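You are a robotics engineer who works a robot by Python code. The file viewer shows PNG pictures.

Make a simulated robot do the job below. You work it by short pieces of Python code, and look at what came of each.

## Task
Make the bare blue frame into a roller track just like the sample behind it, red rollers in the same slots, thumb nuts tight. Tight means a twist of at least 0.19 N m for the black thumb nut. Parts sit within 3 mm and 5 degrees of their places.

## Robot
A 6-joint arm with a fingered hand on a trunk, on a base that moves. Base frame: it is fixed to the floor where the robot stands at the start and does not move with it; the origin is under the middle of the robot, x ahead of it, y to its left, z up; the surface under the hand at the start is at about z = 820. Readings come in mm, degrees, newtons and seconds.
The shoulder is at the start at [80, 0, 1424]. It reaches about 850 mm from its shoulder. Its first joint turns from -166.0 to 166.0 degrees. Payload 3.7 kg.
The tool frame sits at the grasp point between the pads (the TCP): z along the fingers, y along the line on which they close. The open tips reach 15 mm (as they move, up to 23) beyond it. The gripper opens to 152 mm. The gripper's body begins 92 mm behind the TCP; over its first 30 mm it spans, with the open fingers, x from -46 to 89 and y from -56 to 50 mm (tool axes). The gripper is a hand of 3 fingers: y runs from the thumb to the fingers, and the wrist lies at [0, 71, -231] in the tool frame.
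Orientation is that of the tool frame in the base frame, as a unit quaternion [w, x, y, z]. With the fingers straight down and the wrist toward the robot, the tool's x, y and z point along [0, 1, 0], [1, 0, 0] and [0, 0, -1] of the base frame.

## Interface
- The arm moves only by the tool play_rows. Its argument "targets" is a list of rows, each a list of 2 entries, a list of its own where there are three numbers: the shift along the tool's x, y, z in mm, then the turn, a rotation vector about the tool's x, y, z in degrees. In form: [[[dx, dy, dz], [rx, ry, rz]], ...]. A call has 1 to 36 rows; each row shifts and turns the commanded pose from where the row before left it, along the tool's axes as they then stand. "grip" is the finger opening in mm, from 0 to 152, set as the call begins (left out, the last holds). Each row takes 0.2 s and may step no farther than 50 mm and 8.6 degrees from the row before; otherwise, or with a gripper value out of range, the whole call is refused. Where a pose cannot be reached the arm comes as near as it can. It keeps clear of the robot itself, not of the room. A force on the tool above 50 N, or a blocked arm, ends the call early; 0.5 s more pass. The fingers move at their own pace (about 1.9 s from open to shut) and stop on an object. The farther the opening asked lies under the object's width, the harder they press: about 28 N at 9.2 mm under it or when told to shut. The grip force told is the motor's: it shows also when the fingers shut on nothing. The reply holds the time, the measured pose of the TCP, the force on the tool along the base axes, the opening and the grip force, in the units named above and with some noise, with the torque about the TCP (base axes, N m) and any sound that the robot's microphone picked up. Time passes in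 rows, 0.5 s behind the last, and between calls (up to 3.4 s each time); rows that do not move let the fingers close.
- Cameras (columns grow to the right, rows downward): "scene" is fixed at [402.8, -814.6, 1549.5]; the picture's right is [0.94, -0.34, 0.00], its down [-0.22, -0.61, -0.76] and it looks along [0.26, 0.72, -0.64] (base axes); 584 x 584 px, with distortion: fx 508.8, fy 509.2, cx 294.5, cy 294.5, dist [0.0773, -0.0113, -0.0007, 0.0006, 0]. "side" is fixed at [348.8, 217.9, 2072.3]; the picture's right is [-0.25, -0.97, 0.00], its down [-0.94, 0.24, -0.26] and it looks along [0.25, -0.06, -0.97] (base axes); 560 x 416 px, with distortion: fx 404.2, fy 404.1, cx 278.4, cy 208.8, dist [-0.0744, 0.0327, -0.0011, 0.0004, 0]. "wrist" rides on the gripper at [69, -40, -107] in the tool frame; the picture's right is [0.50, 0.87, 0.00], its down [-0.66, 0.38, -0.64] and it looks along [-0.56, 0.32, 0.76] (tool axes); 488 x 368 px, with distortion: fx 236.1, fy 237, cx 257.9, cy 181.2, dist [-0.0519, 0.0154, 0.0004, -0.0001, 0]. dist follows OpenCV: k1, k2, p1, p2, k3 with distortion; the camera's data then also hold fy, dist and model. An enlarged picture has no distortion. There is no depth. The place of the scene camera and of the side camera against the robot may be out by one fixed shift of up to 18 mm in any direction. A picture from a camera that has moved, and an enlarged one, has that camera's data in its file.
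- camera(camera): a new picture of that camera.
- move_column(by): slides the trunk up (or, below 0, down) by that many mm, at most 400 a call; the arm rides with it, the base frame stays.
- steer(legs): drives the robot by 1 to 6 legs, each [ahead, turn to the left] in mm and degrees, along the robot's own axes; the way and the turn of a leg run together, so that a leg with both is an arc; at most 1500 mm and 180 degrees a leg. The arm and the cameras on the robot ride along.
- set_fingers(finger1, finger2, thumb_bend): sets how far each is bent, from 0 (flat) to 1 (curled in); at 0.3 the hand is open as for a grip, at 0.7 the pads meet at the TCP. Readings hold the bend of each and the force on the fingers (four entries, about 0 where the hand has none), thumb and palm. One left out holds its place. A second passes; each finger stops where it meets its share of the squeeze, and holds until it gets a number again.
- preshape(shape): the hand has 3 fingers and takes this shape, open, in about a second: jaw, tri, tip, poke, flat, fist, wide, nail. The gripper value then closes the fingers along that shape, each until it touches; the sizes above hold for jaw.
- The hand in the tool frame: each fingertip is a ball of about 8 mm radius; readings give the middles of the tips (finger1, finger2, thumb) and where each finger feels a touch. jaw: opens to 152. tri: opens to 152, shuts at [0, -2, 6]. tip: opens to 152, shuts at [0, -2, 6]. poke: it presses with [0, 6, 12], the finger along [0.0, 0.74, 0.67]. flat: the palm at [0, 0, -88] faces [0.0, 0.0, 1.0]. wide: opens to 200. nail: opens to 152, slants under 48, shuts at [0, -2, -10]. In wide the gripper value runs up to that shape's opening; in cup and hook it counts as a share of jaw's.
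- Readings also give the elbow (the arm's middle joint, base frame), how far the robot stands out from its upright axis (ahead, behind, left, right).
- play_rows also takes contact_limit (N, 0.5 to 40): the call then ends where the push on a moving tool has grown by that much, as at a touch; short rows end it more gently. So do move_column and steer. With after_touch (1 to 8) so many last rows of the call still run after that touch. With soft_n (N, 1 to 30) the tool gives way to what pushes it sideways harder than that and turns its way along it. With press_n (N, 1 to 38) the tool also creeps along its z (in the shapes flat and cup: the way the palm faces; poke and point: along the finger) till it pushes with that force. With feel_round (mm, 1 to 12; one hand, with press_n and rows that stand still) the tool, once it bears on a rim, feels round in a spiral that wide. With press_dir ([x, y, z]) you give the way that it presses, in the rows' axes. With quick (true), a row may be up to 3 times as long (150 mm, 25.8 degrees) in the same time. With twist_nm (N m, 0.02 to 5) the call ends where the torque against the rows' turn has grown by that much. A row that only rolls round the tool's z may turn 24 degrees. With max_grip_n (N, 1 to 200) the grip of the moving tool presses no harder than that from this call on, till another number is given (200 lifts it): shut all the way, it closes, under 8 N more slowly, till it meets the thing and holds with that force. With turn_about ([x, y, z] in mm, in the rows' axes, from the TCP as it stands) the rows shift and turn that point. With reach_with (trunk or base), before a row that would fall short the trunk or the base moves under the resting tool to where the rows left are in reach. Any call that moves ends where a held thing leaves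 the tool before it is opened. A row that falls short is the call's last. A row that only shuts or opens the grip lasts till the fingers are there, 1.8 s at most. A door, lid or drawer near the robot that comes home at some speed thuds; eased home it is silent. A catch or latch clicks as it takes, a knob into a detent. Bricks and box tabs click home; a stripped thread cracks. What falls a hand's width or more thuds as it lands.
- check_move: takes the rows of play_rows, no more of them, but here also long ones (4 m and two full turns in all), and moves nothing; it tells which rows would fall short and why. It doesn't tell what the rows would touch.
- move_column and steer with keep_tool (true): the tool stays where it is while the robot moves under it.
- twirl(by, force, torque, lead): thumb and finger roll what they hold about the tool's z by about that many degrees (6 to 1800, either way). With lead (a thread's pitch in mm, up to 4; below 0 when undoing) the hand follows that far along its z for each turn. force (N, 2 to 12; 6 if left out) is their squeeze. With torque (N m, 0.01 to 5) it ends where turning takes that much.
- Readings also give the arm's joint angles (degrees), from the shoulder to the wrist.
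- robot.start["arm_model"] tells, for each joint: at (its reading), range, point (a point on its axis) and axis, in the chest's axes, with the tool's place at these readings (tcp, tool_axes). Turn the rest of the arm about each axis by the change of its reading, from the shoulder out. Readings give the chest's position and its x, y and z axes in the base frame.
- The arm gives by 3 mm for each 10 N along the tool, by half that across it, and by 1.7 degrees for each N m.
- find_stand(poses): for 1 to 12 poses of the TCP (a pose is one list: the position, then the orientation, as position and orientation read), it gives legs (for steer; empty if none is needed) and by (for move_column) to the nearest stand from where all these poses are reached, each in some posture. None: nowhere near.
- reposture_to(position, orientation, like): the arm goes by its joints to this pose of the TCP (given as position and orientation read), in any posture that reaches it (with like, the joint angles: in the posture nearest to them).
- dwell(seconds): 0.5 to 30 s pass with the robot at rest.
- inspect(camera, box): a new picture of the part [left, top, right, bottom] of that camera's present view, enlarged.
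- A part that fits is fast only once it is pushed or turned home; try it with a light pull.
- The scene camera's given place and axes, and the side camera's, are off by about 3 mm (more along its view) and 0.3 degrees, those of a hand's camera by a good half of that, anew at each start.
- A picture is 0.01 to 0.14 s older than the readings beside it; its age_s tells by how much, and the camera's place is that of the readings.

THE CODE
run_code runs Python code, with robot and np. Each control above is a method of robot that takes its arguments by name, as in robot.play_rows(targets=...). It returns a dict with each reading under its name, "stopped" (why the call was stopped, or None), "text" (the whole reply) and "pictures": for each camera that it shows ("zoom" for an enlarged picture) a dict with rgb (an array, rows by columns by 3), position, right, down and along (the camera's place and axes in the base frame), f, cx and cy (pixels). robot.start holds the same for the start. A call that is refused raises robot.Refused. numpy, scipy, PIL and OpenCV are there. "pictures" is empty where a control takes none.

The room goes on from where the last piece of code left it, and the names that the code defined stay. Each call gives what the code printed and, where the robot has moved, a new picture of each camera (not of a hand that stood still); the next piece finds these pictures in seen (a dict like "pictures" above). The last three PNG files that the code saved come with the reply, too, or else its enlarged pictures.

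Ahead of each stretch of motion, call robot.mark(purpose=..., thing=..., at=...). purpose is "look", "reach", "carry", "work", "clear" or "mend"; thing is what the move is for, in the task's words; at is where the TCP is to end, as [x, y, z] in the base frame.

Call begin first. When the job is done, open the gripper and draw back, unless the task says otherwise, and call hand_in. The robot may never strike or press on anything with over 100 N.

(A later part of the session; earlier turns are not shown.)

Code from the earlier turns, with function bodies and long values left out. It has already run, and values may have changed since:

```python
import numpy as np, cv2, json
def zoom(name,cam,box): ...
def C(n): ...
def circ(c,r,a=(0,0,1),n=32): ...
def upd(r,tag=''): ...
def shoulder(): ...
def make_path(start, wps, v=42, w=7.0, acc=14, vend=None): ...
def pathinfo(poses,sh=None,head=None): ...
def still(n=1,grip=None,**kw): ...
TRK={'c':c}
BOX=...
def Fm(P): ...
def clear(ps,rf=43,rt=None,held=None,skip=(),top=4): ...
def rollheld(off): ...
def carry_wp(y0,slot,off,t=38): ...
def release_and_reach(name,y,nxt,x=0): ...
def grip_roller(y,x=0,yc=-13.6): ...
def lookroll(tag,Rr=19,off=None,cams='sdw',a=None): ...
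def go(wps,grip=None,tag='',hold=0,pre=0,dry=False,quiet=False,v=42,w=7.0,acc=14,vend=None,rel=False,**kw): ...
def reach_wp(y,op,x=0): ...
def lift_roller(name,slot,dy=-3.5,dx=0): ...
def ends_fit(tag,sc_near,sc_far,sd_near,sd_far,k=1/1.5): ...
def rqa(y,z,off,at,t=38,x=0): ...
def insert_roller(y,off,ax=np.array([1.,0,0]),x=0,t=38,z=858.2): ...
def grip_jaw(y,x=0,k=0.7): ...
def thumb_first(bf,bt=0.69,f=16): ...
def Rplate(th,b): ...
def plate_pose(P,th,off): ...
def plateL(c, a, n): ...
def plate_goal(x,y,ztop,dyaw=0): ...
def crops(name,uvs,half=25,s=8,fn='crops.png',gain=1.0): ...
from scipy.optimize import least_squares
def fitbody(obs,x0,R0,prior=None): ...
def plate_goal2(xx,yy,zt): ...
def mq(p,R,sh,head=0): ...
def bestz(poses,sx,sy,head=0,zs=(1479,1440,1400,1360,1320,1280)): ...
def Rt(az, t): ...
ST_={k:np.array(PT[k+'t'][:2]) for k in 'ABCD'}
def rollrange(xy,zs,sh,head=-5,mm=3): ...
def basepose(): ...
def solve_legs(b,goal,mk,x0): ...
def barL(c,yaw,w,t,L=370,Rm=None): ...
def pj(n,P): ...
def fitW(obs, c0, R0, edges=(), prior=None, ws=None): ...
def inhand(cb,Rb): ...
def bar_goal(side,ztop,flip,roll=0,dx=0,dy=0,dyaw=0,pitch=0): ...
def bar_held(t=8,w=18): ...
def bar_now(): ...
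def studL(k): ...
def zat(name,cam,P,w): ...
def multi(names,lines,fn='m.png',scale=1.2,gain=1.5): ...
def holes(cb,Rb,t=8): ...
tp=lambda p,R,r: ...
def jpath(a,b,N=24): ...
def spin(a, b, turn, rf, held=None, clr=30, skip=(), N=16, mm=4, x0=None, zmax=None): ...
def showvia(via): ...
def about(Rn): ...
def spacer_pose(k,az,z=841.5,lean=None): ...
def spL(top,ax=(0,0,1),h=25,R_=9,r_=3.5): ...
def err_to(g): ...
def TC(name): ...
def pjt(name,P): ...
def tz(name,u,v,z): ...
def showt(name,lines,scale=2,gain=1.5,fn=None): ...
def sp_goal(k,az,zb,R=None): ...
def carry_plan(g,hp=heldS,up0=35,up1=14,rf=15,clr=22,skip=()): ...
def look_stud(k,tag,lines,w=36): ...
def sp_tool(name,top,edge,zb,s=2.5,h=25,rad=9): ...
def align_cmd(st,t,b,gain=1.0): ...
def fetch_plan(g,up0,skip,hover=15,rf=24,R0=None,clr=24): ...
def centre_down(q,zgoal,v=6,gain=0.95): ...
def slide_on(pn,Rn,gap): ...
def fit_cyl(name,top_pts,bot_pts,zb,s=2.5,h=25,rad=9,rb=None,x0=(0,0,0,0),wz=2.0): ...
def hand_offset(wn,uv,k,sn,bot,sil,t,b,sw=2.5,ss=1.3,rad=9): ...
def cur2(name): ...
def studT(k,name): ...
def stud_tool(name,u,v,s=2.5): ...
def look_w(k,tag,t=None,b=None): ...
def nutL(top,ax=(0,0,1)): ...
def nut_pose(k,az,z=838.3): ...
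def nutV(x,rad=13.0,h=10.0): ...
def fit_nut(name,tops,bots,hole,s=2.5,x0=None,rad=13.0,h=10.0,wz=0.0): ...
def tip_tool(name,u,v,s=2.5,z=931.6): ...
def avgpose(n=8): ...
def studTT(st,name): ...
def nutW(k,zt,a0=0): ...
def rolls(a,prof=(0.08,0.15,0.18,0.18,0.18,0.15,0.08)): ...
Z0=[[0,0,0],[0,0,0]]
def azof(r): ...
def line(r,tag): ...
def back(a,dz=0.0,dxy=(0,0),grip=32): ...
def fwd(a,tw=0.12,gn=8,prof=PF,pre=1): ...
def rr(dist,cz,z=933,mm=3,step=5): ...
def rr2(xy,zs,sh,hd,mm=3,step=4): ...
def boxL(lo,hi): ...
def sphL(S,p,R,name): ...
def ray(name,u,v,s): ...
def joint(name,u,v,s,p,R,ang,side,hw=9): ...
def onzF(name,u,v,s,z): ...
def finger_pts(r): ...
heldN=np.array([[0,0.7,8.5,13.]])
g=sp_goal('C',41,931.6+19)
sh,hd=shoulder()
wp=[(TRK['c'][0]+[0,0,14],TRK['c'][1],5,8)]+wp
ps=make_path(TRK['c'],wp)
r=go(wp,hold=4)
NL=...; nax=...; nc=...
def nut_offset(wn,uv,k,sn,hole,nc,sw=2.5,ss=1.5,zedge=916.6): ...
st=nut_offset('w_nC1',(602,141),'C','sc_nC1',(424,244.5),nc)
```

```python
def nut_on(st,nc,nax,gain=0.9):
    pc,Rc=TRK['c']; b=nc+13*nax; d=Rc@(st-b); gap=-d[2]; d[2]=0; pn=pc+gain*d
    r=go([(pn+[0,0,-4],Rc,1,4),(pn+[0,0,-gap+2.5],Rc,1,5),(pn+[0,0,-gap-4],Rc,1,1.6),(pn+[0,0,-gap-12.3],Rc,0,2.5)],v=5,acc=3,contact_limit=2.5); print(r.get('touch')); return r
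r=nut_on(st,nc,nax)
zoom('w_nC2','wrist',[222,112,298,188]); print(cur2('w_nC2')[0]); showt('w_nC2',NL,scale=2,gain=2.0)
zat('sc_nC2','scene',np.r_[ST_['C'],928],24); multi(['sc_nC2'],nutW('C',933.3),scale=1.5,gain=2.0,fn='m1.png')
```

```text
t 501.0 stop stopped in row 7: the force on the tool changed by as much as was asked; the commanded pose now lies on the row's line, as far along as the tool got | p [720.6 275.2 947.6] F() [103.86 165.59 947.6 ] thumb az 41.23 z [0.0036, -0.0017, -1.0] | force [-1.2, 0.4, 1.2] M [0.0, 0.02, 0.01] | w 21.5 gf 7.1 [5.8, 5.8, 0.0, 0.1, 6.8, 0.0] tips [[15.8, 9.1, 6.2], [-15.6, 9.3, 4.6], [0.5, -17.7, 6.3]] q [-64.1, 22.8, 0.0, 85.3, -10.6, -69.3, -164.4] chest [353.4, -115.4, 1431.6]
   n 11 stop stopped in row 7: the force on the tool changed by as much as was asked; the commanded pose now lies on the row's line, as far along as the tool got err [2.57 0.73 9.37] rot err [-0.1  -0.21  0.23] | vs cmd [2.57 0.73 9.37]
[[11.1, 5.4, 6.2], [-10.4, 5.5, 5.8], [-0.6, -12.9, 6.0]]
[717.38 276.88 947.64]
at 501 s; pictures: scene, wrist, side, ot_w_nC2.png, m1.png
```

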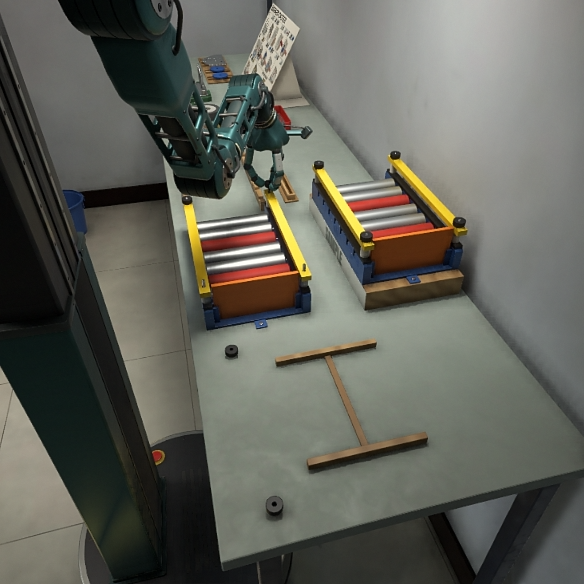

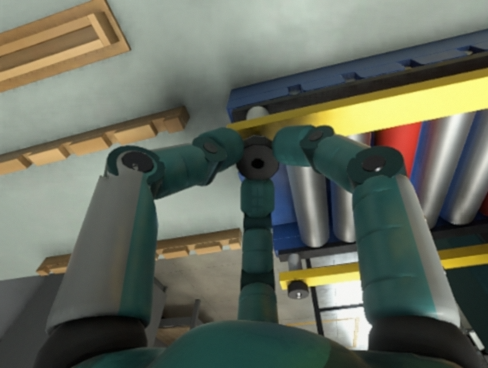

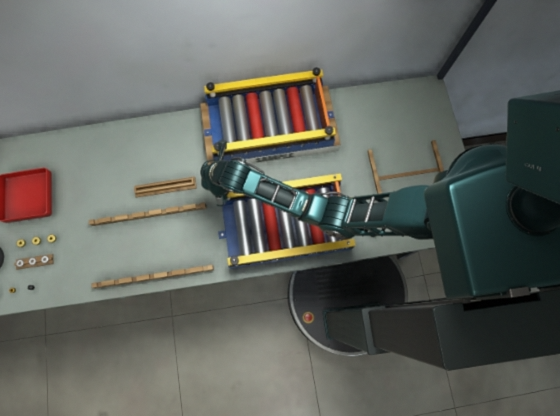

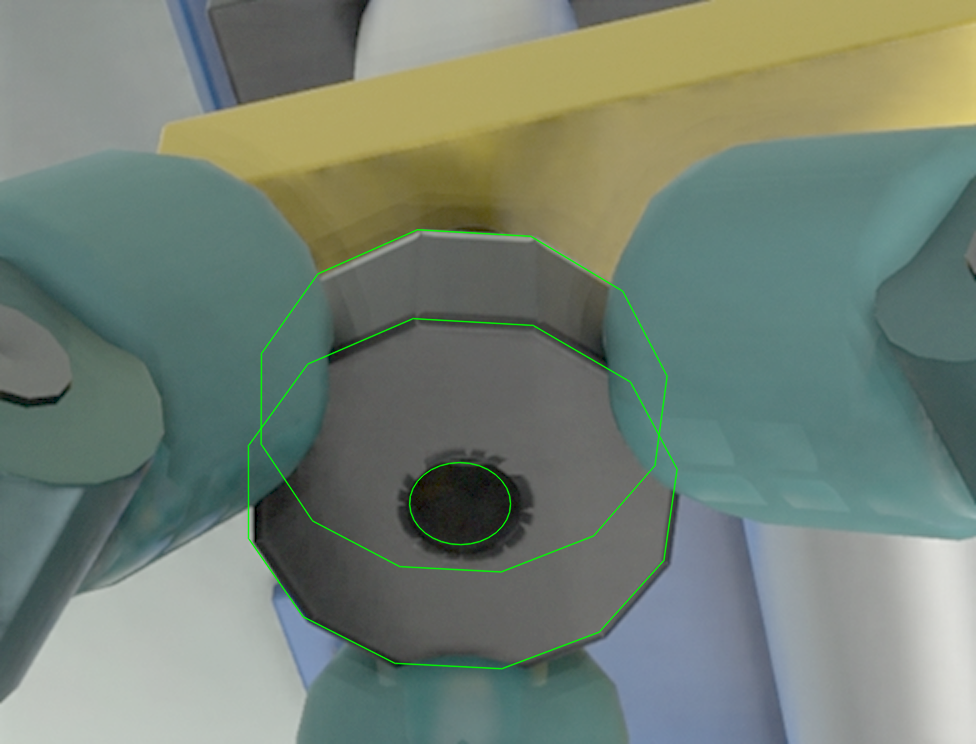

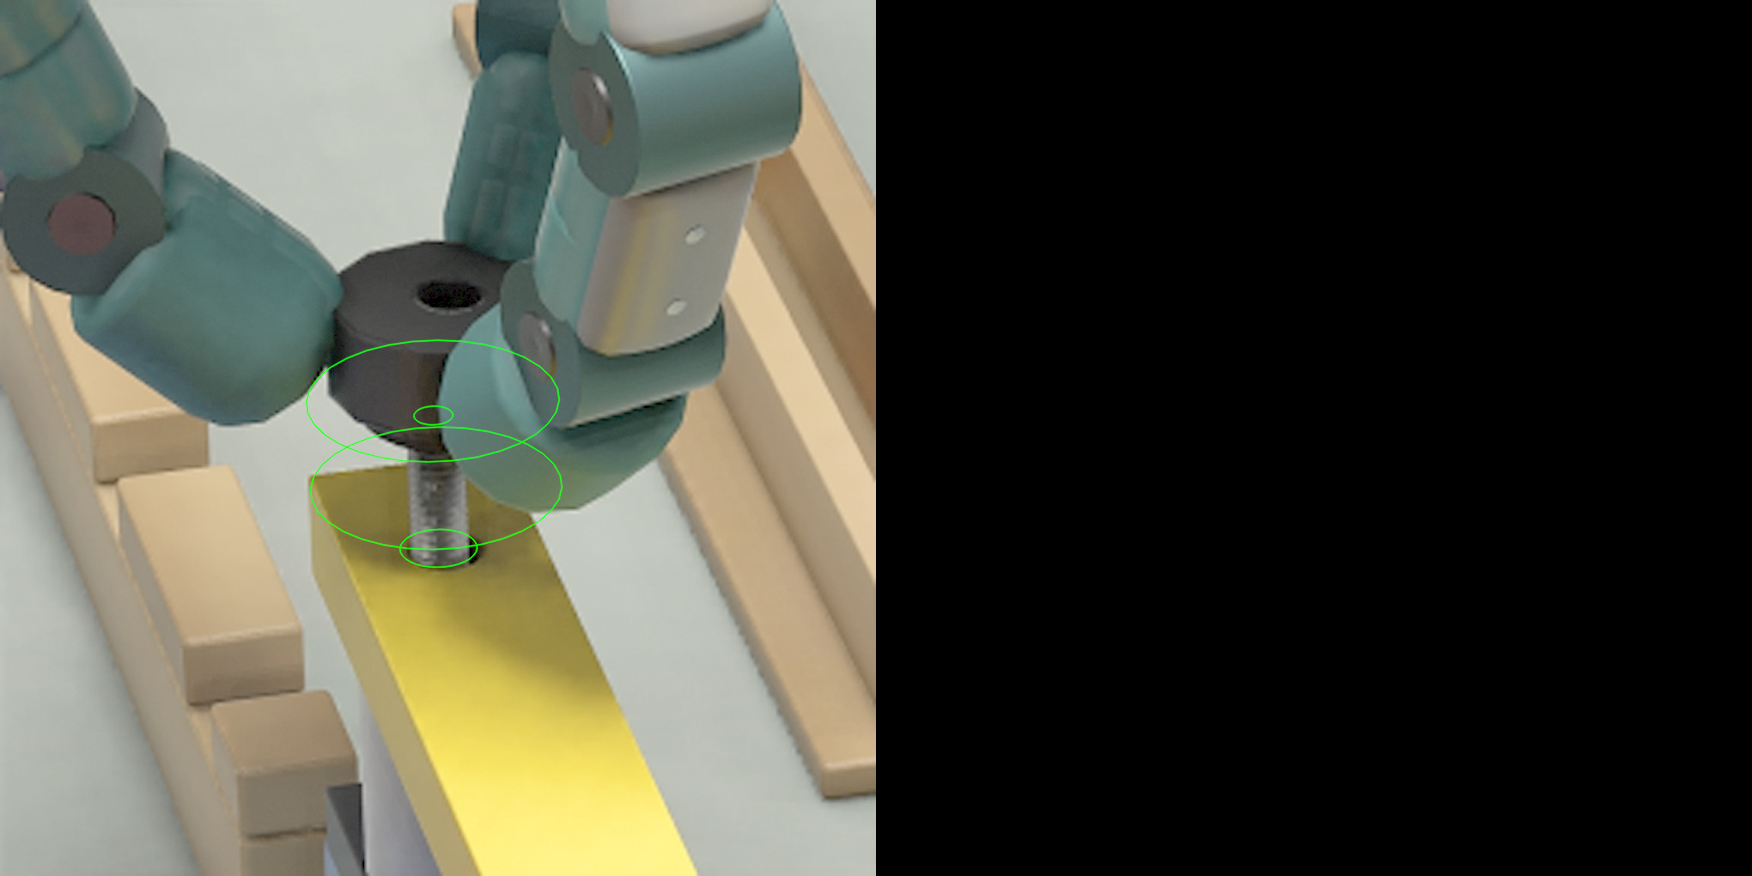

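```python
def edge_pt(wn,uv,s,pp,R,z=916.3):
    c_=TC(wn); u,v=(np.array(uv)+.5)/s-.5; d=R@(c_['along']+(u-c_['cx'])/c_['f']*c_['right']+(v-c_['cy'])/c_['f']*c_['down']); o=pp+R@c_['position']; return o+d*(z-o[2])/d[2]
E=edge_pt('w_nC1',(607,117),2.5,np.array([717.13,277.04,964.18]),cur2('w_nC1')[1]); print(E)
def hand_from(wn,uv,sw,E,sn,hole,nc,ss=1.5):
    p,R=cur2(wn); uv=(np.array(uv)+.5)/sw-.5; hole=(np.array(hole)+.5)/ss-.5
    def res(d):
        pp=p+d; c_=TC(wn); e=R.T@(E-pp); o=list((pjt(wn,e)-uv)*np.linalg.norm(e-c_['position'])/c_['f'])
        P=pp+R@nc; c_=C(sn); o+=list((pj(sn,P)-hole)*np.linalg.norm(P-np.array(c_['position']))/c_['f']); return np.r_[o,0.1*d]
    s=least_squares(res,np.array([0.1,0.1,0.1]),jac='3-point'); print('hand',p+s.x,np.round(res(s.x),2)); return p+s.x,R
pp,R=hand_from('w_nC2',(478,226.5),2,E,'sc_nC2',(449,295),nc+[0.1,0.2,-0.1]); b=pp+R@(nc+[0.1,0.2,-0.1]+13*nax); print(np.r_[ST_['C'],931.6]-b)
```

```text
[722.18 273.4  916.3 ]
hand [718.98 275.73 948.12] [-0.01  0.1  -0.1  -0.04  0.16 -0.11  0.05]
[-2.11  0.16 -0.32]
at 501 s; pictures: none, as the robot has not moved
```

```python
pc,Rc=TRK['c']; d=np.array([-1.8,0.2,0])
r=go([(pc+d+[0,0,0.0],Rc,0.3,1.2),(pc+d+[0,0,-4],Rc,1,1.6),(pc+d+[0,0,-12.5],Rc,0,2.5)],v=2.5,acc=3,contact_limit=3); print(r.get('touch'))
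zoom('w_nC3','wrist',[222,112,298,188]); print(cur2('w_nC3')[0]); showt('w_nC3',NL,scale=2,gain=2.0)
zat('sc_nC3','scene',np.r_[ST_['C'],928],24); multi(['sc_nC3'],nutW('C',933.3),scale=1.5,gain=2.0,fn='m1.png')
```

```text
t 503.1 stop None | p [718.2 275.1 935.7] F() [101.48 165.28 935.7 ] thumb az 41.23 z [0.0036, -0.0017, -1.0] | force [0.6, -0.4, -0.2] M [0.0, -0.01, 0.01] | w 22.1 gf 7.8 [5.8, 4.8, 0.0, 0.0, 6.6, 0.1] tips [[15.8, 9.1, 6.2], [-16.2, 8.6, 6.5], [0.5, -17.7, 6.3]] q [-64.4, 22.4, 0.0, 83.4, -11.0, -67.1, -163.6] chest [353.5, -115.7, 1431.6]
   n 8 stop None err [-0.6 -0.3  0.6] rot err [0. 0. 0.] | vs cmd [-0.6 -0.3  0.6]
[[10.7, 5.0, 7.1], [-11.4, 5.8, 6.1], [-0.8, -12.2, 5.6]]
[716.62 275.92 934.53]
at 503 s; pictures: scene, wrist, side, ot_w_nC3.png, m1.png
```

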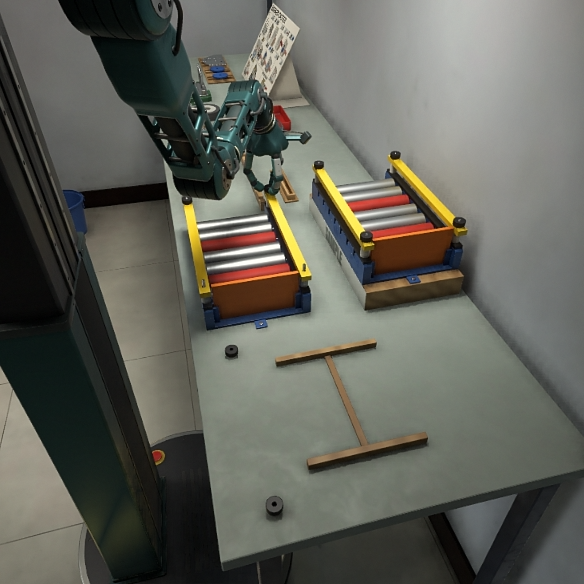

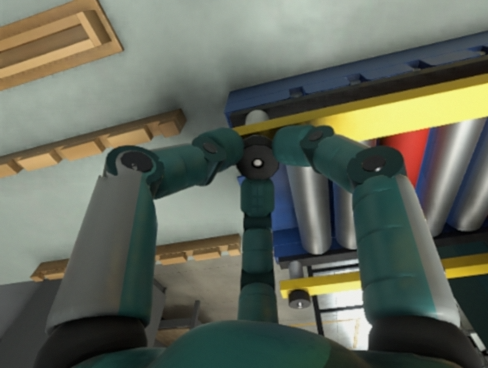

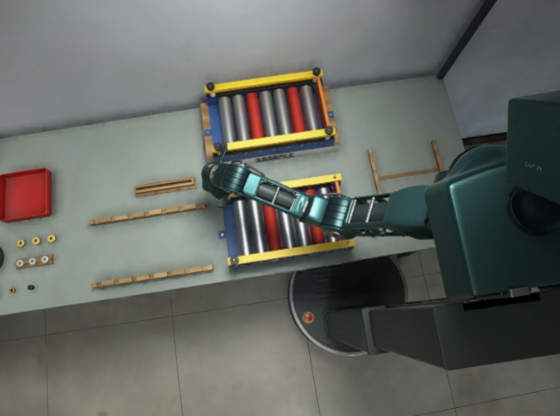

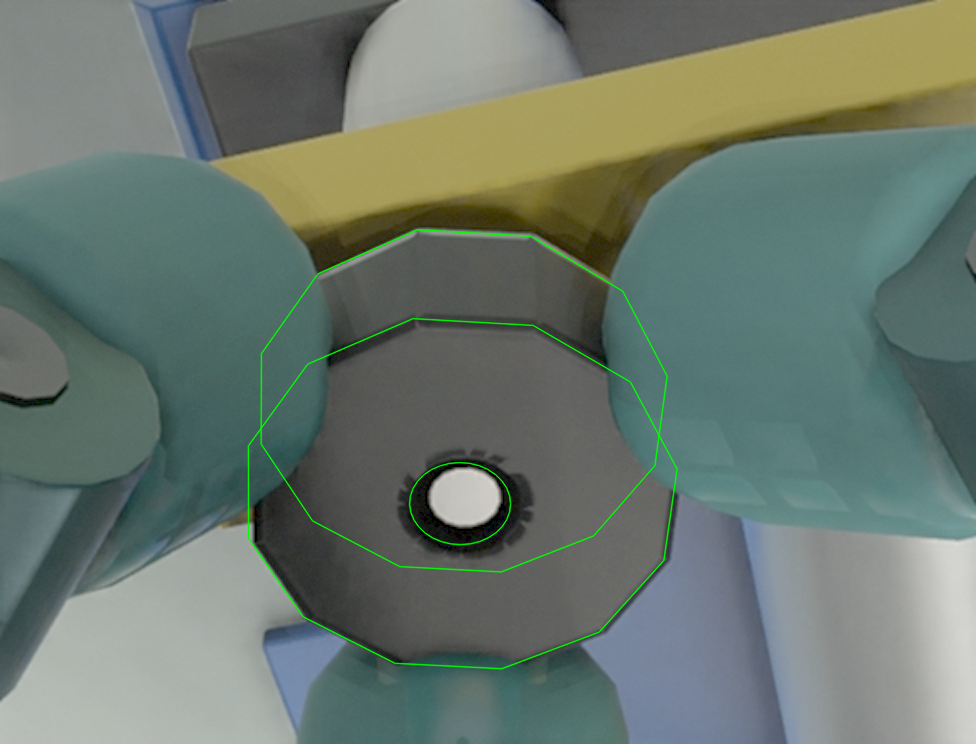

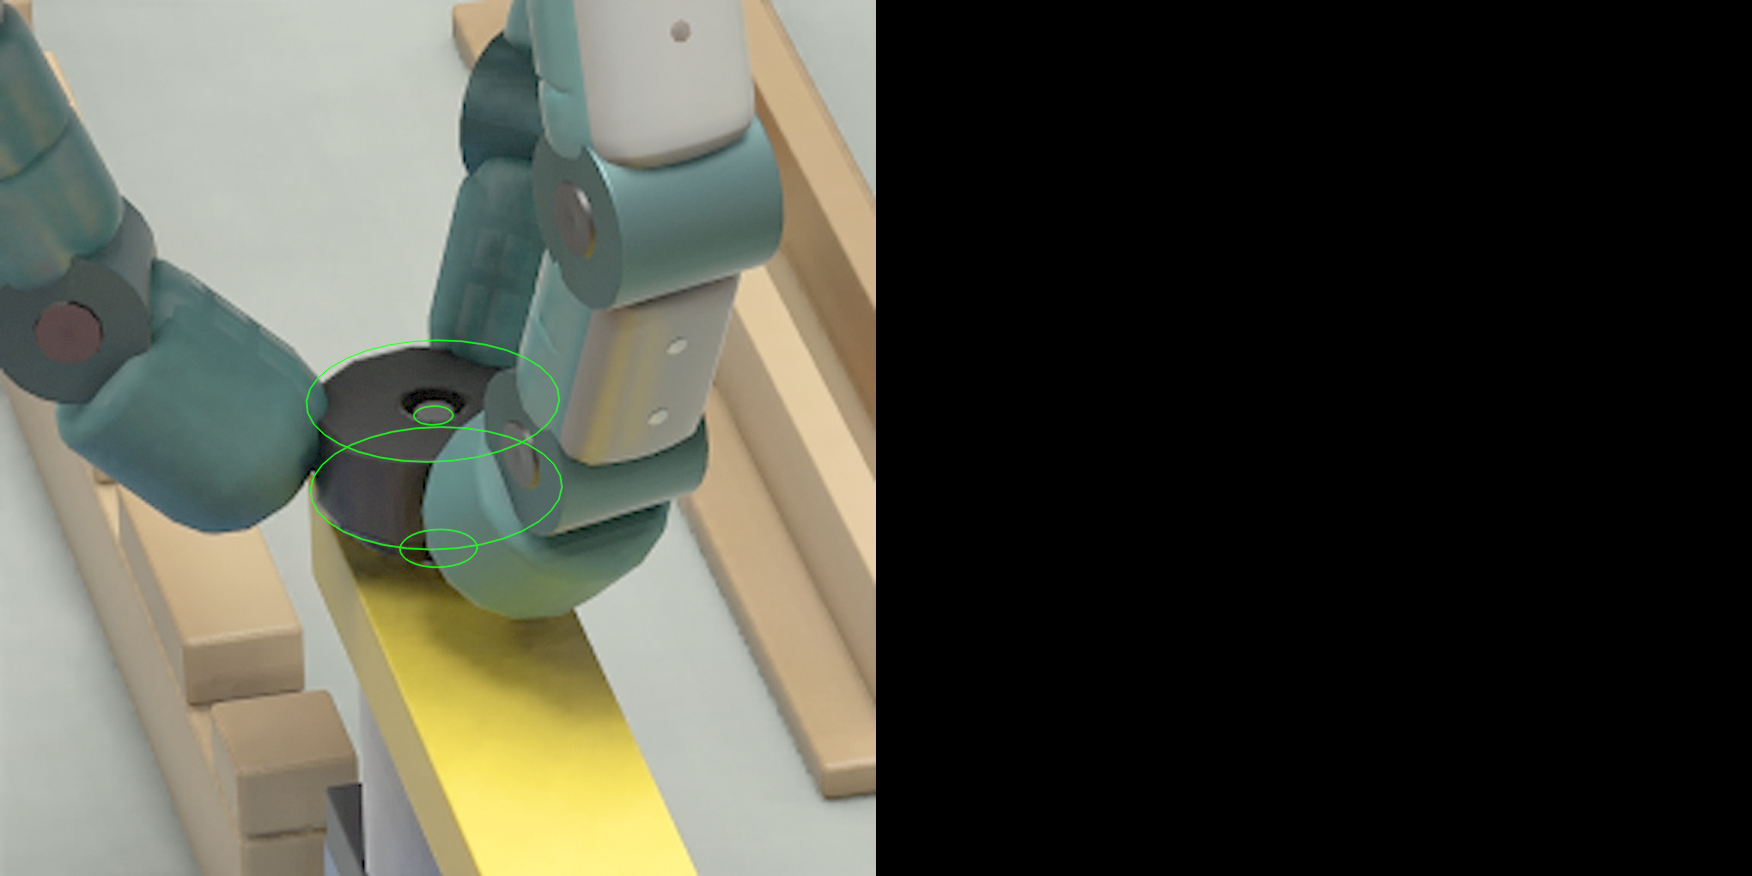

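```python
robot.mark(purpose='work',thing='black thumb nut',at=[float(ST_['C'][0]),float(ST_['C'][1]),931.5])
print(robot.check_move(targets=rolls(107))['text'])
r=upd(robot.play_rows(targets=[Z0,Z0]+rolls(107),press_n=2,twist_nm=0.15)); line(r,'fwd'); print(r['touch'])
zoom('w_nC4','wrist',[222,112,298,188]); print(cur2('w_nC4')[0]); showt('w_nC4',NL,scale=2,gain=2.0)
zat('sc_nC4','scene',np.r_[ST_['C'],928],24); multi(['sc_nC4'],nutW('C',933.3),scale=1.5,gain=2.0,fn='m1.png')
```

```text
every row is in reach
fingertips at the last pose, as now bent (base frame): [[699.0, 276.0, 930.0], [728.0, 289.0, 930.0], [725.0, 258.0, 930.0]]
fwd t 505.4 p [718.5, 274.8, 935.6] az -66.0 F [3.4, -0.5, 1.0] M [0.01, 0.0, 0.03] w 22.6 [4.8, 5.5, 0.0, 0.1, 7.3, 0.0] tips [[16.7, 8.5, 4.8], [-16.2, 8.6, 6.5], [0.5, -17.7, 6.3]] stop None 
[[10.8, 5.2, 5.5], [-10.9, 6.0, 6.2], [1.4, -11.2, 6.5]]
[718.99 275.7  933.48]
at 505 s; pictures: scene, wrist, side, ot_w_nC4.png, m1.png
```

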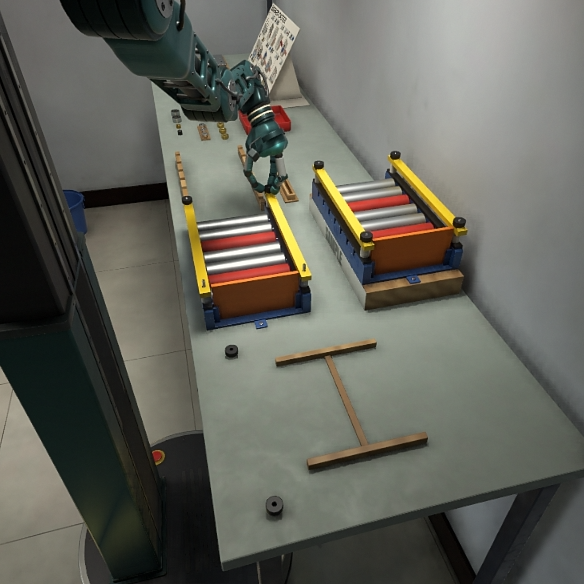

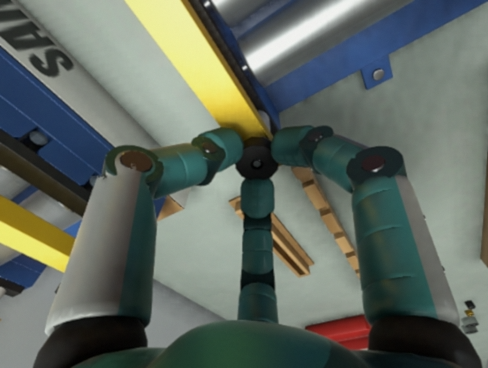

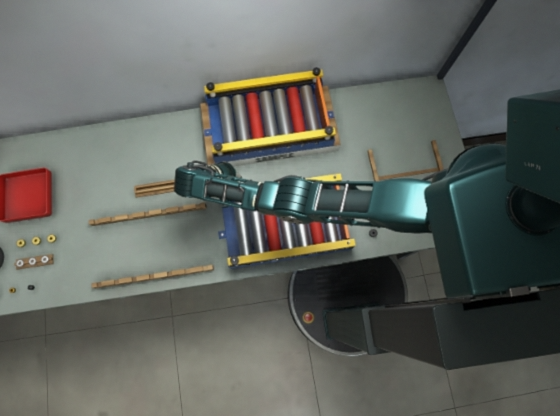

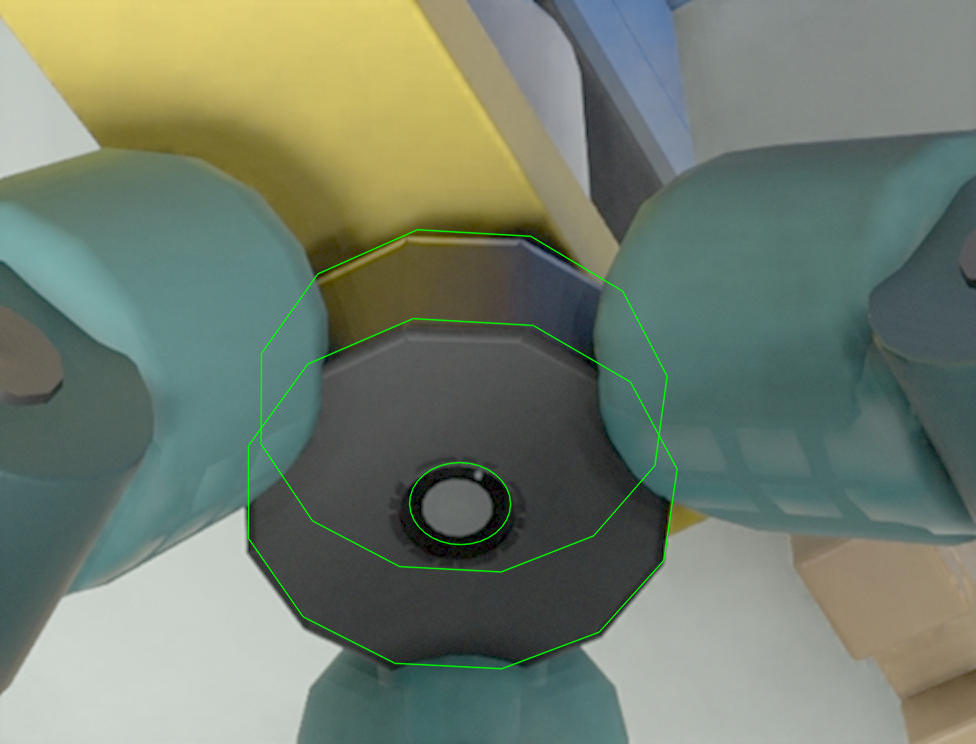

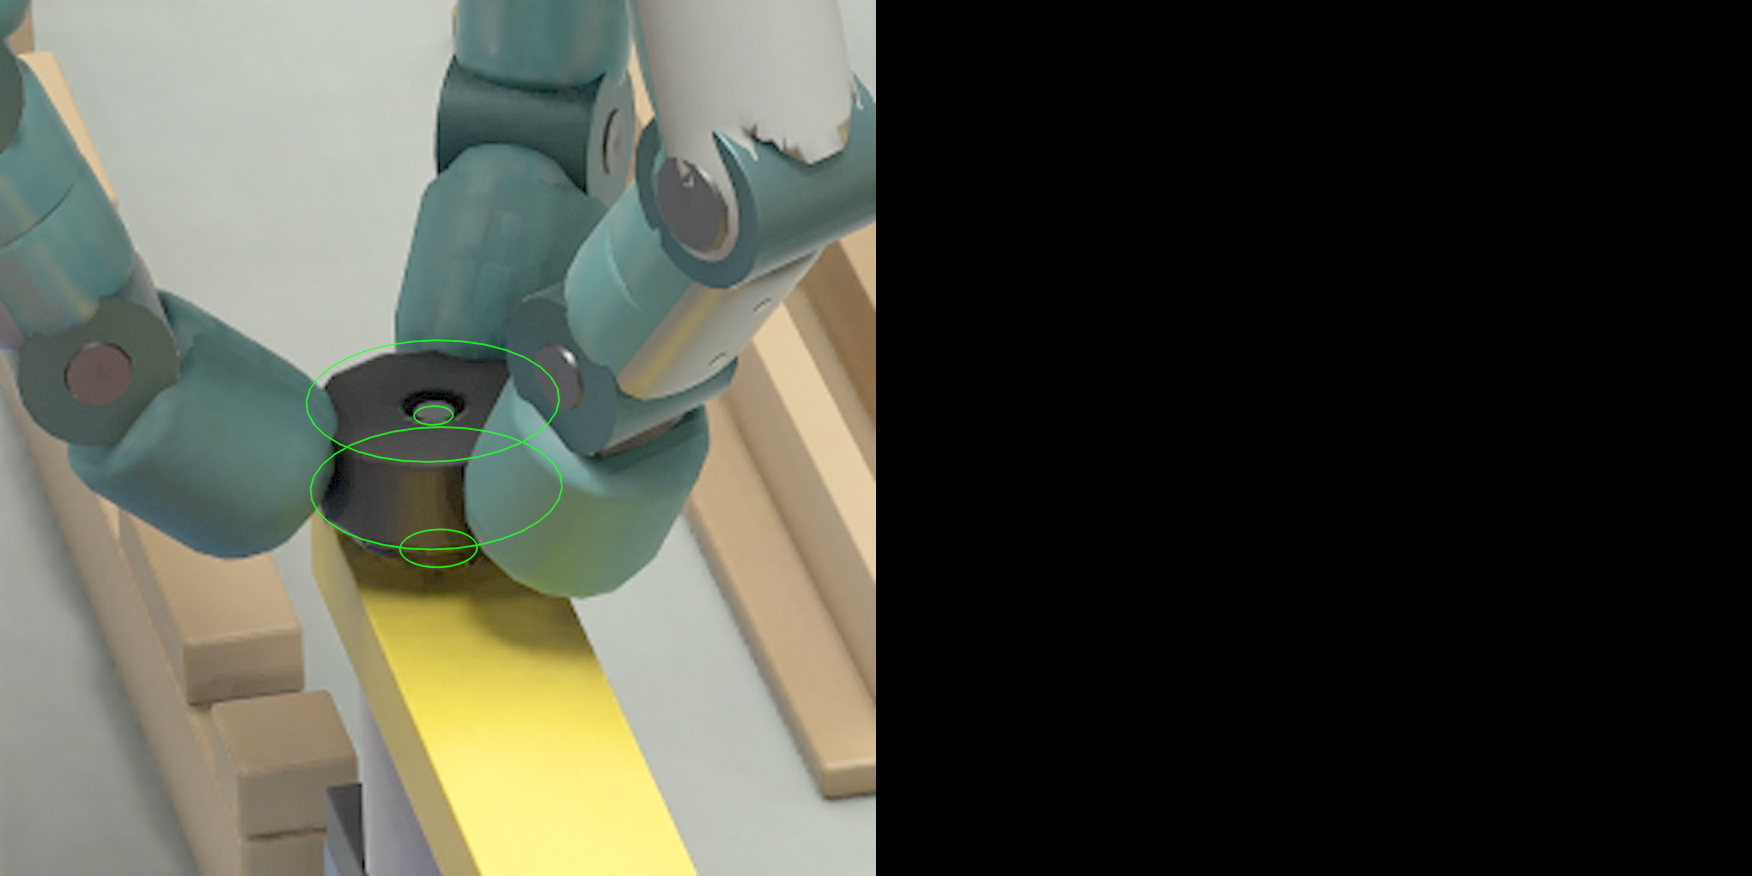

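```python
PF=(0.17,0.22,0.22,0.22,0.17)
def back(a,dz=0.0,dxy=(0,0),grip=32):
    if abs(dz)+abs(dxy[0])+abs(dxy[1])>0:
        n=int(np.ceil((a-8)/24)); rows=[Z0,[[float(dxy[0]),float(dxy[1]),float(dz)],[0,0,-8.0]]]+rolls(-(a-8),(1,)*n)
    else: rows=[Z0]+rolls(-a,prof(a))
    r=upd(robot.play_rows(targets=rows,grip=grip)); line(r,'back'); return r
def prof(a): return (0.22,0.28,0.28,0.22) if a<=85 else PF if a<=108.5 else (0.13,0.185,0.185,0.185,0.185,0.13)
def fwd(a,tw=0.12,gn=8,pre=1):
    r=upd(robot.play_rows(targets=[Z0]*pre+rolls(a,prof(a)),grip=0,max_grip_n=gn,twist_nm=tw)); line(r,'fwd '); return r
for i in range(7):
    back(108 if i==0 else 108,dz=1.5 if i==0 else 1.0 if i==4 else 0,dxy=(-0.45,-0.2) if i==0 else (0,0)); r=fwd(108)
    if r['stopped'] or abs(r['moment'][2])>0.1: break
zoom('w_nC5','wrist',[222,112,298,188]); showt('w_nC5',NL,scale=2,gain=2.0)
zat('sc_nC5','scene',np.r_[ST_['C'],928],24); multi(['sc_nC4','sc_nC5'],nutW('C',929.3),scale=1.5,gain=2.0,fn='m1.png')
```

```text
back t 508.1 p [717.4, 275.2, 932.7] az 42.2 F [-0.6, -0.1, -0.2] M [0.0, 0.01, -0.02] w 32.3 [0.1, 0.0, 0.0, 0.1, 0.1, 0.0] tips [[19.3, 12.4, 6.0], [-20.8, 12.7, 5.8], [1.0, -24.1, 5.9]] stop None 
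fwd  t 510.4 p [718.5, 275.3, 933.6] az -65.9 F [1.0, -2.0, 0.6] M [0.03, 0.06, 0.05] w 22.9 [6.7, 7.0, 0.0, 0.0, 6.1, 0.0] tips [[15.5, 9.9, 4.7], [-14.7, 9.3, 6.1], [0.5, -18.1, 5.3]] stop None 
back t 512.9 p [719.0, 276.2, 934.7] az 42.4 F [0.4, -0.4, 0.1] M [-0.03, 0.01, -0.03] w 32.8 [0.1, 0.0, 0.0, 0.0, 0.1, 0.0] tips [[19.5, 11.9, 5.1], [-20.6, 12.4, 6.5], [0.5, -23.4, 6.1]] stop None 
fwd  t 515.2 p [718.2, 274.1, 933.2] az -66.1 F [2.5, 0.9, 0.0] M [0.0, -0.03, 0.03] w 22.3 [5.7, 7.7, 0.0, 0.1, 6.8, 0.1] tips [[16.3, 8.4, 5.0], [-15.7, 9.2, 6.7], [0.2, -18.3, 6.4]] stop None 
back t 517.8 p [716.9, 276.2, 933.9] az 42.2 F [0.0, 0.3, -0.3] M [-0.01, 0.01, -0.01] w 31.1 [0.1, 0.0, 0.1, 0.0, 0.0, 0.1] tips [[21.0, 11.5, 5.6], [-21.1, 11.8, 6.1], [-0.1, -23.5, 6.1]] stop None 
fwd  t 520.2 p [718.7, 276.1, 932.4] az -66.1 F [1.5, 2.1, -1.1] M [0.0, 0.03, 0.0] w 22.0 [6.4, 7.4, 0.0, 0.1, 5.9, 0.0] tips [[15.5, 8.0, 6.3], [-15.4, 9.2, 5.6], [-0.9, -17.4, 5.1]] stop None 
back t 522.7 p [719.6, 276.3, 933.9] az 42.4 F [-0.7, -0.4, 0.4] M [0.0, 0.03, -0.01] w 31.7 [0.0, 0.0, 0.0, 0.1, 0.0, 0.0] tips [[21.1, 12.2, 5.7], [-21.1, 12.4, 6.2], [0.1, -23.6, 5.8]] stop None 
fwd  t 525.2 p [718.7, 273.6, 933.1] az -65.9 F [-0.7, -0.5, -0.2] M [0.01, 0.0, 0.01] w 20.1 [6.0, 6.3, 0.1, 0.0, 4.7, 0.1] tips [[16.0, 9.1, 6.1], [-16.2, 9.1, 5.9], [-0.7, -18.1, 6.1]] stop None 
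back t 527.9 p [718.3, 276.5, 932.0] az 42.6 F [0.1, -0.3, 0.1] M [-0.01, -0.01, 0.0] w 32.5 [0.0, 0.1, 0.0, 0.1, 0.1, 0.0] tips [[21.0, 11.7, 6.4], [-21.1, 11.9, 5.8], [-0.2, -23.7, 5.6]] stop None 
fwd  t 530.4 p [718.7, 274.1, 932.1] az -65.9 F [3.3, 1.5, -0.3] M [0.01, 0.02, 0.01] w 22.4 [6.2, 7.2, 0.0, 0.0, 6.2, 0.0] tips [[15.7, 9.6, 5.9], [-16.0, 8.9, 6.1], [0.7, -17.4, 4.6]] stop None 
back t 533.0 p [717.7, 276.1, 931.6] az 42.6 F [0.0, 0.1, 0.2] M [0.03, 0.0, 0.01] w 31.8 [0.0, 0.0, 0.0, 0.1, 0.0, 0.0] tips [[20.9, 12.2, 6.2], [-20.9, 12.0, 6.1], [-0.2, -24.4, 6.4]] stop None 
fwd  t 535.3 p [717.9, 276.2, 931.2] az -66.1 F [3.8, 1.5, 0.6] M [0.0, 0.0, 0.02] w 21.8 [4.8, 7.0, 0.1, 0.0, 6.3, 0.0] tips [[16.6, 8.6, 4.6], [-14.5, 9.1, 5.8], [-0.3, -18.4, 6.1]] stop None 
back t 537.9 p [717.4, 275.9, 932.4] az 42.4 F [0.2, 0.4, -0.5] M [0.0, -0.02, 0.0] w 33.7 [0.1, 0.1, 0.0, 0.0, 0.1, 0.1] tips [[21.6, 11.7, 6.6], [-21.1, 12.0, 6.2], [-0.1, -24.2, 5.8]] stop None 
fwd  t 540.0 p [718.6, 275.9, 931.8] az -65.9 F [1.1, 1.7, -0.2] M [0.02, 0.07, 0.04] w 21.5 [5.6, 5.6, 0.1, 0.1, 5.8, 0.0] tips [[16.5, 8.9, 6.0], [-14.9, 9.1, 6.2], [-0.2, -19.2, 5.8]] stop None
at 540 s; pictures: scene, wrist, side, ot_w_nC5.png, m1.png
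```

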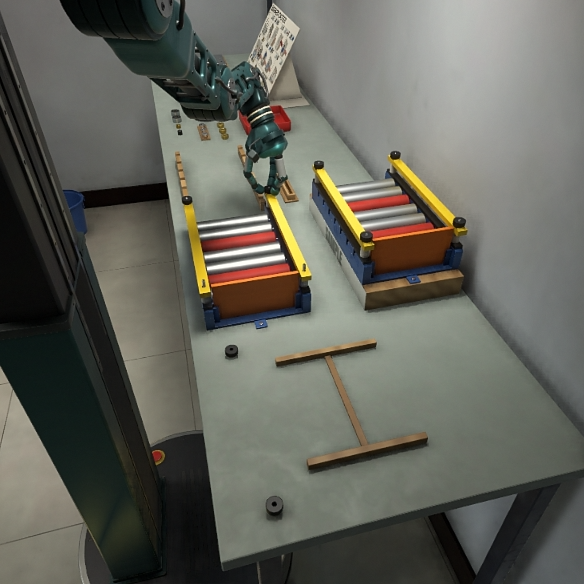

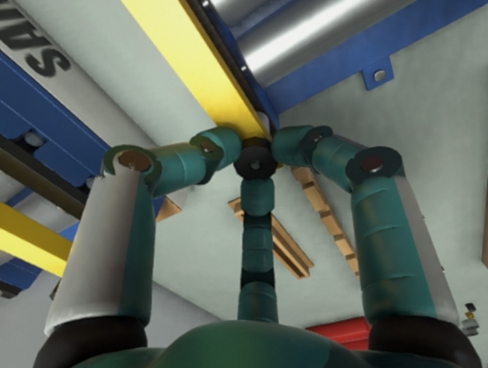

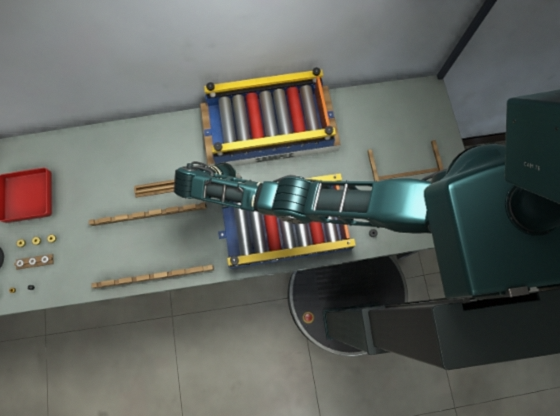

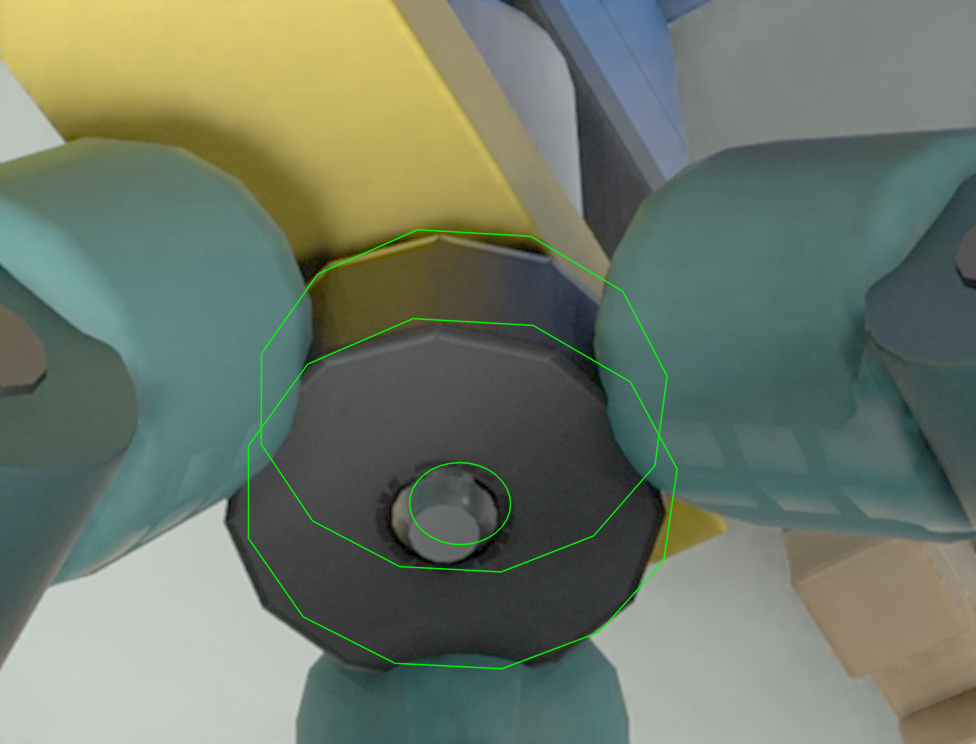

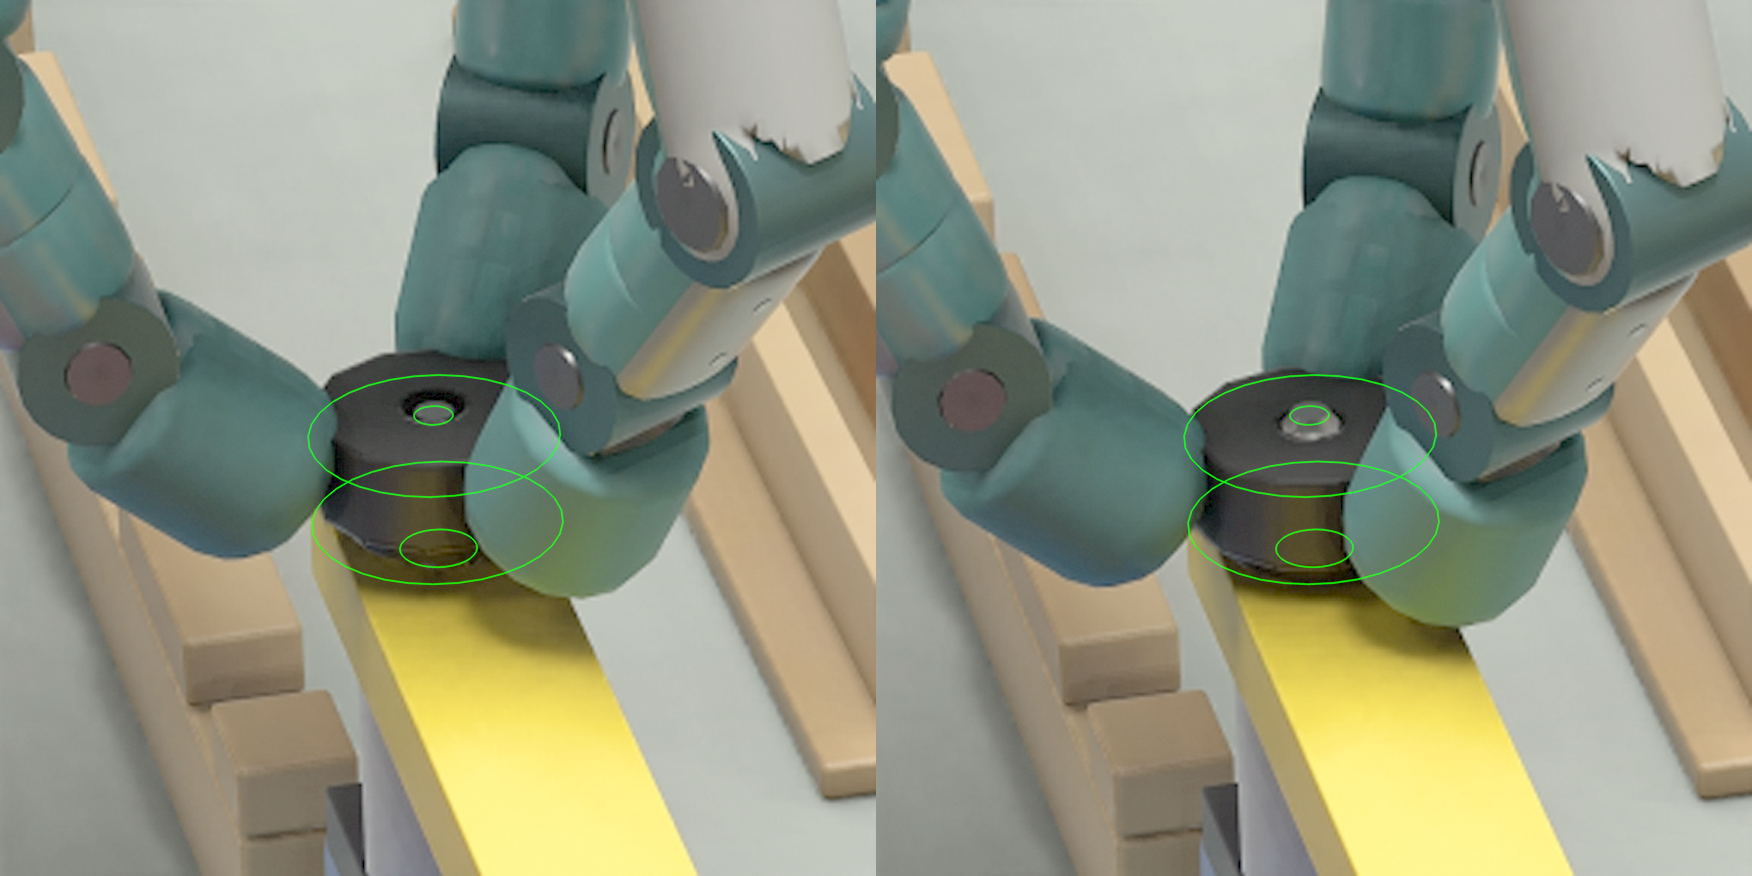

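```python
for i in range(8):
    back(108,dz=1.0 if i==0 else 0,dxy=(-0.5,0.0) if i==0 else (0,0)); r=fwd(108)
    if r['stopped'] or abs(r['moment'][2])>0.1: break
print(r['touch'])
zoom('w_nC6','wrist',[222,112,298,188]); showt('w_nC6',NL,scale=2,gain=2.0)
zat('sc_nC6','scene',np.r_[ST_['C'],928],24); multi(['sc_nC5','sc_nC6'],nutW('C',929.3),scale=1.5,gain=2.0,fn='m1.png')
```

```text
back t 542.6 p [718.8, 275.8, 933.0] az 42.0 F [-0.5, 1.2, 0.1] M [0.0, -0.02, 0.01] w 32.6 [0.0, 0.1, 0.1, 0.0, 0.0, 0.0] tips [[20.4, 12.3, 6.3], [-21.0, 12.3, 6.3], [0.2, -25.6, 5.5]] stop None 
fwd  t 544.9 p [719.0, 274.2, 931.0] az -66.1 F [1.7, -1.4, 2.0] M [-0.02, 0.01, 0.04] w 22.1 [7.5, 7.3, 0.0, 0.0, 6.7, 0.0] tips [[16.2, 9.1, 5.2], [-15.6, 9.0, 6.3], [0.2, -18.2, 5.0]] stop None 
back t 547.4 p [718.2, 275.1, 931.0] az 42.2 F [-0.4, -0.4, -0.3] M [0.01, 0.0, -0.01] w 32.4 [0.1, 0.0, 0.0, 0.1, 0.0, 0.0] tips [[21.3, 12.5, 6.2], [-20.8, 11.9, 5.3], [-0.2, -24.3, 5.8]] stop None 
fwd  t 549.8 p [718.6, 275.0, 930.5] az -66.2 F [1.0, 0.8, -0.7] M [0.02, 0.03, 0.01] w 21.8 [4.7, 6.2, 0.0, 0.0, 4.2, 0.0] tips [[15.5, 9.3, 5.6], [-15.4, 9.3, 5.9], [-0.1, -18.2, 5.9]] stop None 
back t 552.3 p [717.8, 275.3, 931.3] az 42.4 F [0.4, 0.2, 0.3] M [-0.01, 0.0, -0.02] w 32.1 [0.1, 0.0, 0.0, 0.0, 0.1, 0.1] tips [[21.0, 11.0, 6.4], [-21.6, 12.0, 5.9], [-1.1, -24.2, 6.4]] stop None 
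fwd  t 554.7 p [718.1, 274.7, 930.6] az -66.1 F [1.4, 1.4, 0.8] M [0.01, -0.01, 0.04] w 20.9 [5.2, 5.4, 0.0, 0.0, 4.5, 0.0] tips [[16.0, 9.4, 5.7], [-15.5, 8.9, 6.3], [-0.1, -17.7, 5.4]] stop None 
back t 557.2 p [718.7, 275.8, 932.2] az 41.9 F [0.0, 0.2, -0.6] M [-0.01, -0.01, 0.0] w 30.9 [0.0, 0.1, 0.0, 0.0, 0.0, 0.1] tips [[20.9, 12.1, 6.0], [-21.0, 12.3, 6.4], [0.0, -24.2, 5.8]] stop None 
fwd  t 559.5 p [718.4, 274.8, 931.8] az -66.2 F [3.3, -0.9, 0.5] M [-0.03, -0.02, 0.04] w 19.9 [7.5, 7.3, 0.0, 0.1, 7.4, 0.0] tips [[16.2, 8.7, 6.4], [-14.6, 8.4, 6.7], [0.0, -18.0, 6.0]] stop None 
back t 562.1 p [718.1, 277.3, 931.0] az 42.4 F [0.9, 0.2, 0.0] M [-0.05, -0.06, -0.01] w 30.4 [0.5, 0.0, 0.0, 0.0, 0.1, 0.0] tips [[20.7, 11.2, 5.5], [-21.1, 12.4, 6.3], [-0.1, -25.7, 7.4]] stop None 
fwd  t 564.4 p [718.9, 275.5, 930.3] az -66.0 F [0.1, -0.8, 0.2] M [-0.04, 0.0, 0.02] w 20.3 [7.4, 8.7, 0.0, 0.0, 8.4, 0.0] tips [[15.9, 9.4, 6.6], [-14.3, 9.5, 5.3], [0.3, -16.9, 6.4]] stop None 
back t 566.9 p [718.3, 274.6, 929.9] az 42.5 F [1.0, 0.0, 0.2] M [0.0, -0.01, 0.0] w 32.2 [0.0, 0.1, 0.0, 0.1, 0.0, 0.0] tips [[21.2, 11.9, 5.6], [-21.1, 11.8, 6.5], [-0.3, -24.0, 6.2]] stop None 
fwd  t 569.4 p [717.8, 274.9, 930.8] az -65.9 F [-0.4, -3.2, -0.9] M [-0.04, 0.06, 0.06] w 21.6 [7.5, 6.8, 0.0, 0.0, 6.5, 0.0] tips [[16.3, 8.8, 4.4], [-16.2, 8.9, 4.7], [0.7, -17.7, 6.2]] stop None 
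back t 571.9 p [719.8, 276.3, 931.9] az 42.2 F [0.5, 0.0, -0.4] M [0.02, 0.0, 0.0] w 31.6 [0.0, 0.0, 0.1, 0.1, 0.0, 0.0] tips [[21.6, 12.9, 5.5], [-20.4, 12.3, 6.5], [-0.1, -23.9, 6.1]] stop None 
fwd  t 574.0 p [717.8, 274.4, 930.7] az -21.3 F [0.9, 1.1, 0.6] M [0.0, 0.02, -0.09] w 18.6 [4.6, 5.8, 0.1, 0.0, 5.7, 0.0] tips [[15.2, 9.0, 6.1], [-15.1, 7.8, 4.8], [-0.4, -16.6, 6.1]] stop stopped in row 6: the torque grew by the amount asked; the commanded pose is now the measured one 
[[9.7, 8.7, 6.0], [-11.8, 6.3, 4.7], [-1.2, -11.3, 6.2]]
at 574 s; pictures: scene, wrist, side, ot_w_nC6.png, m1.png
```

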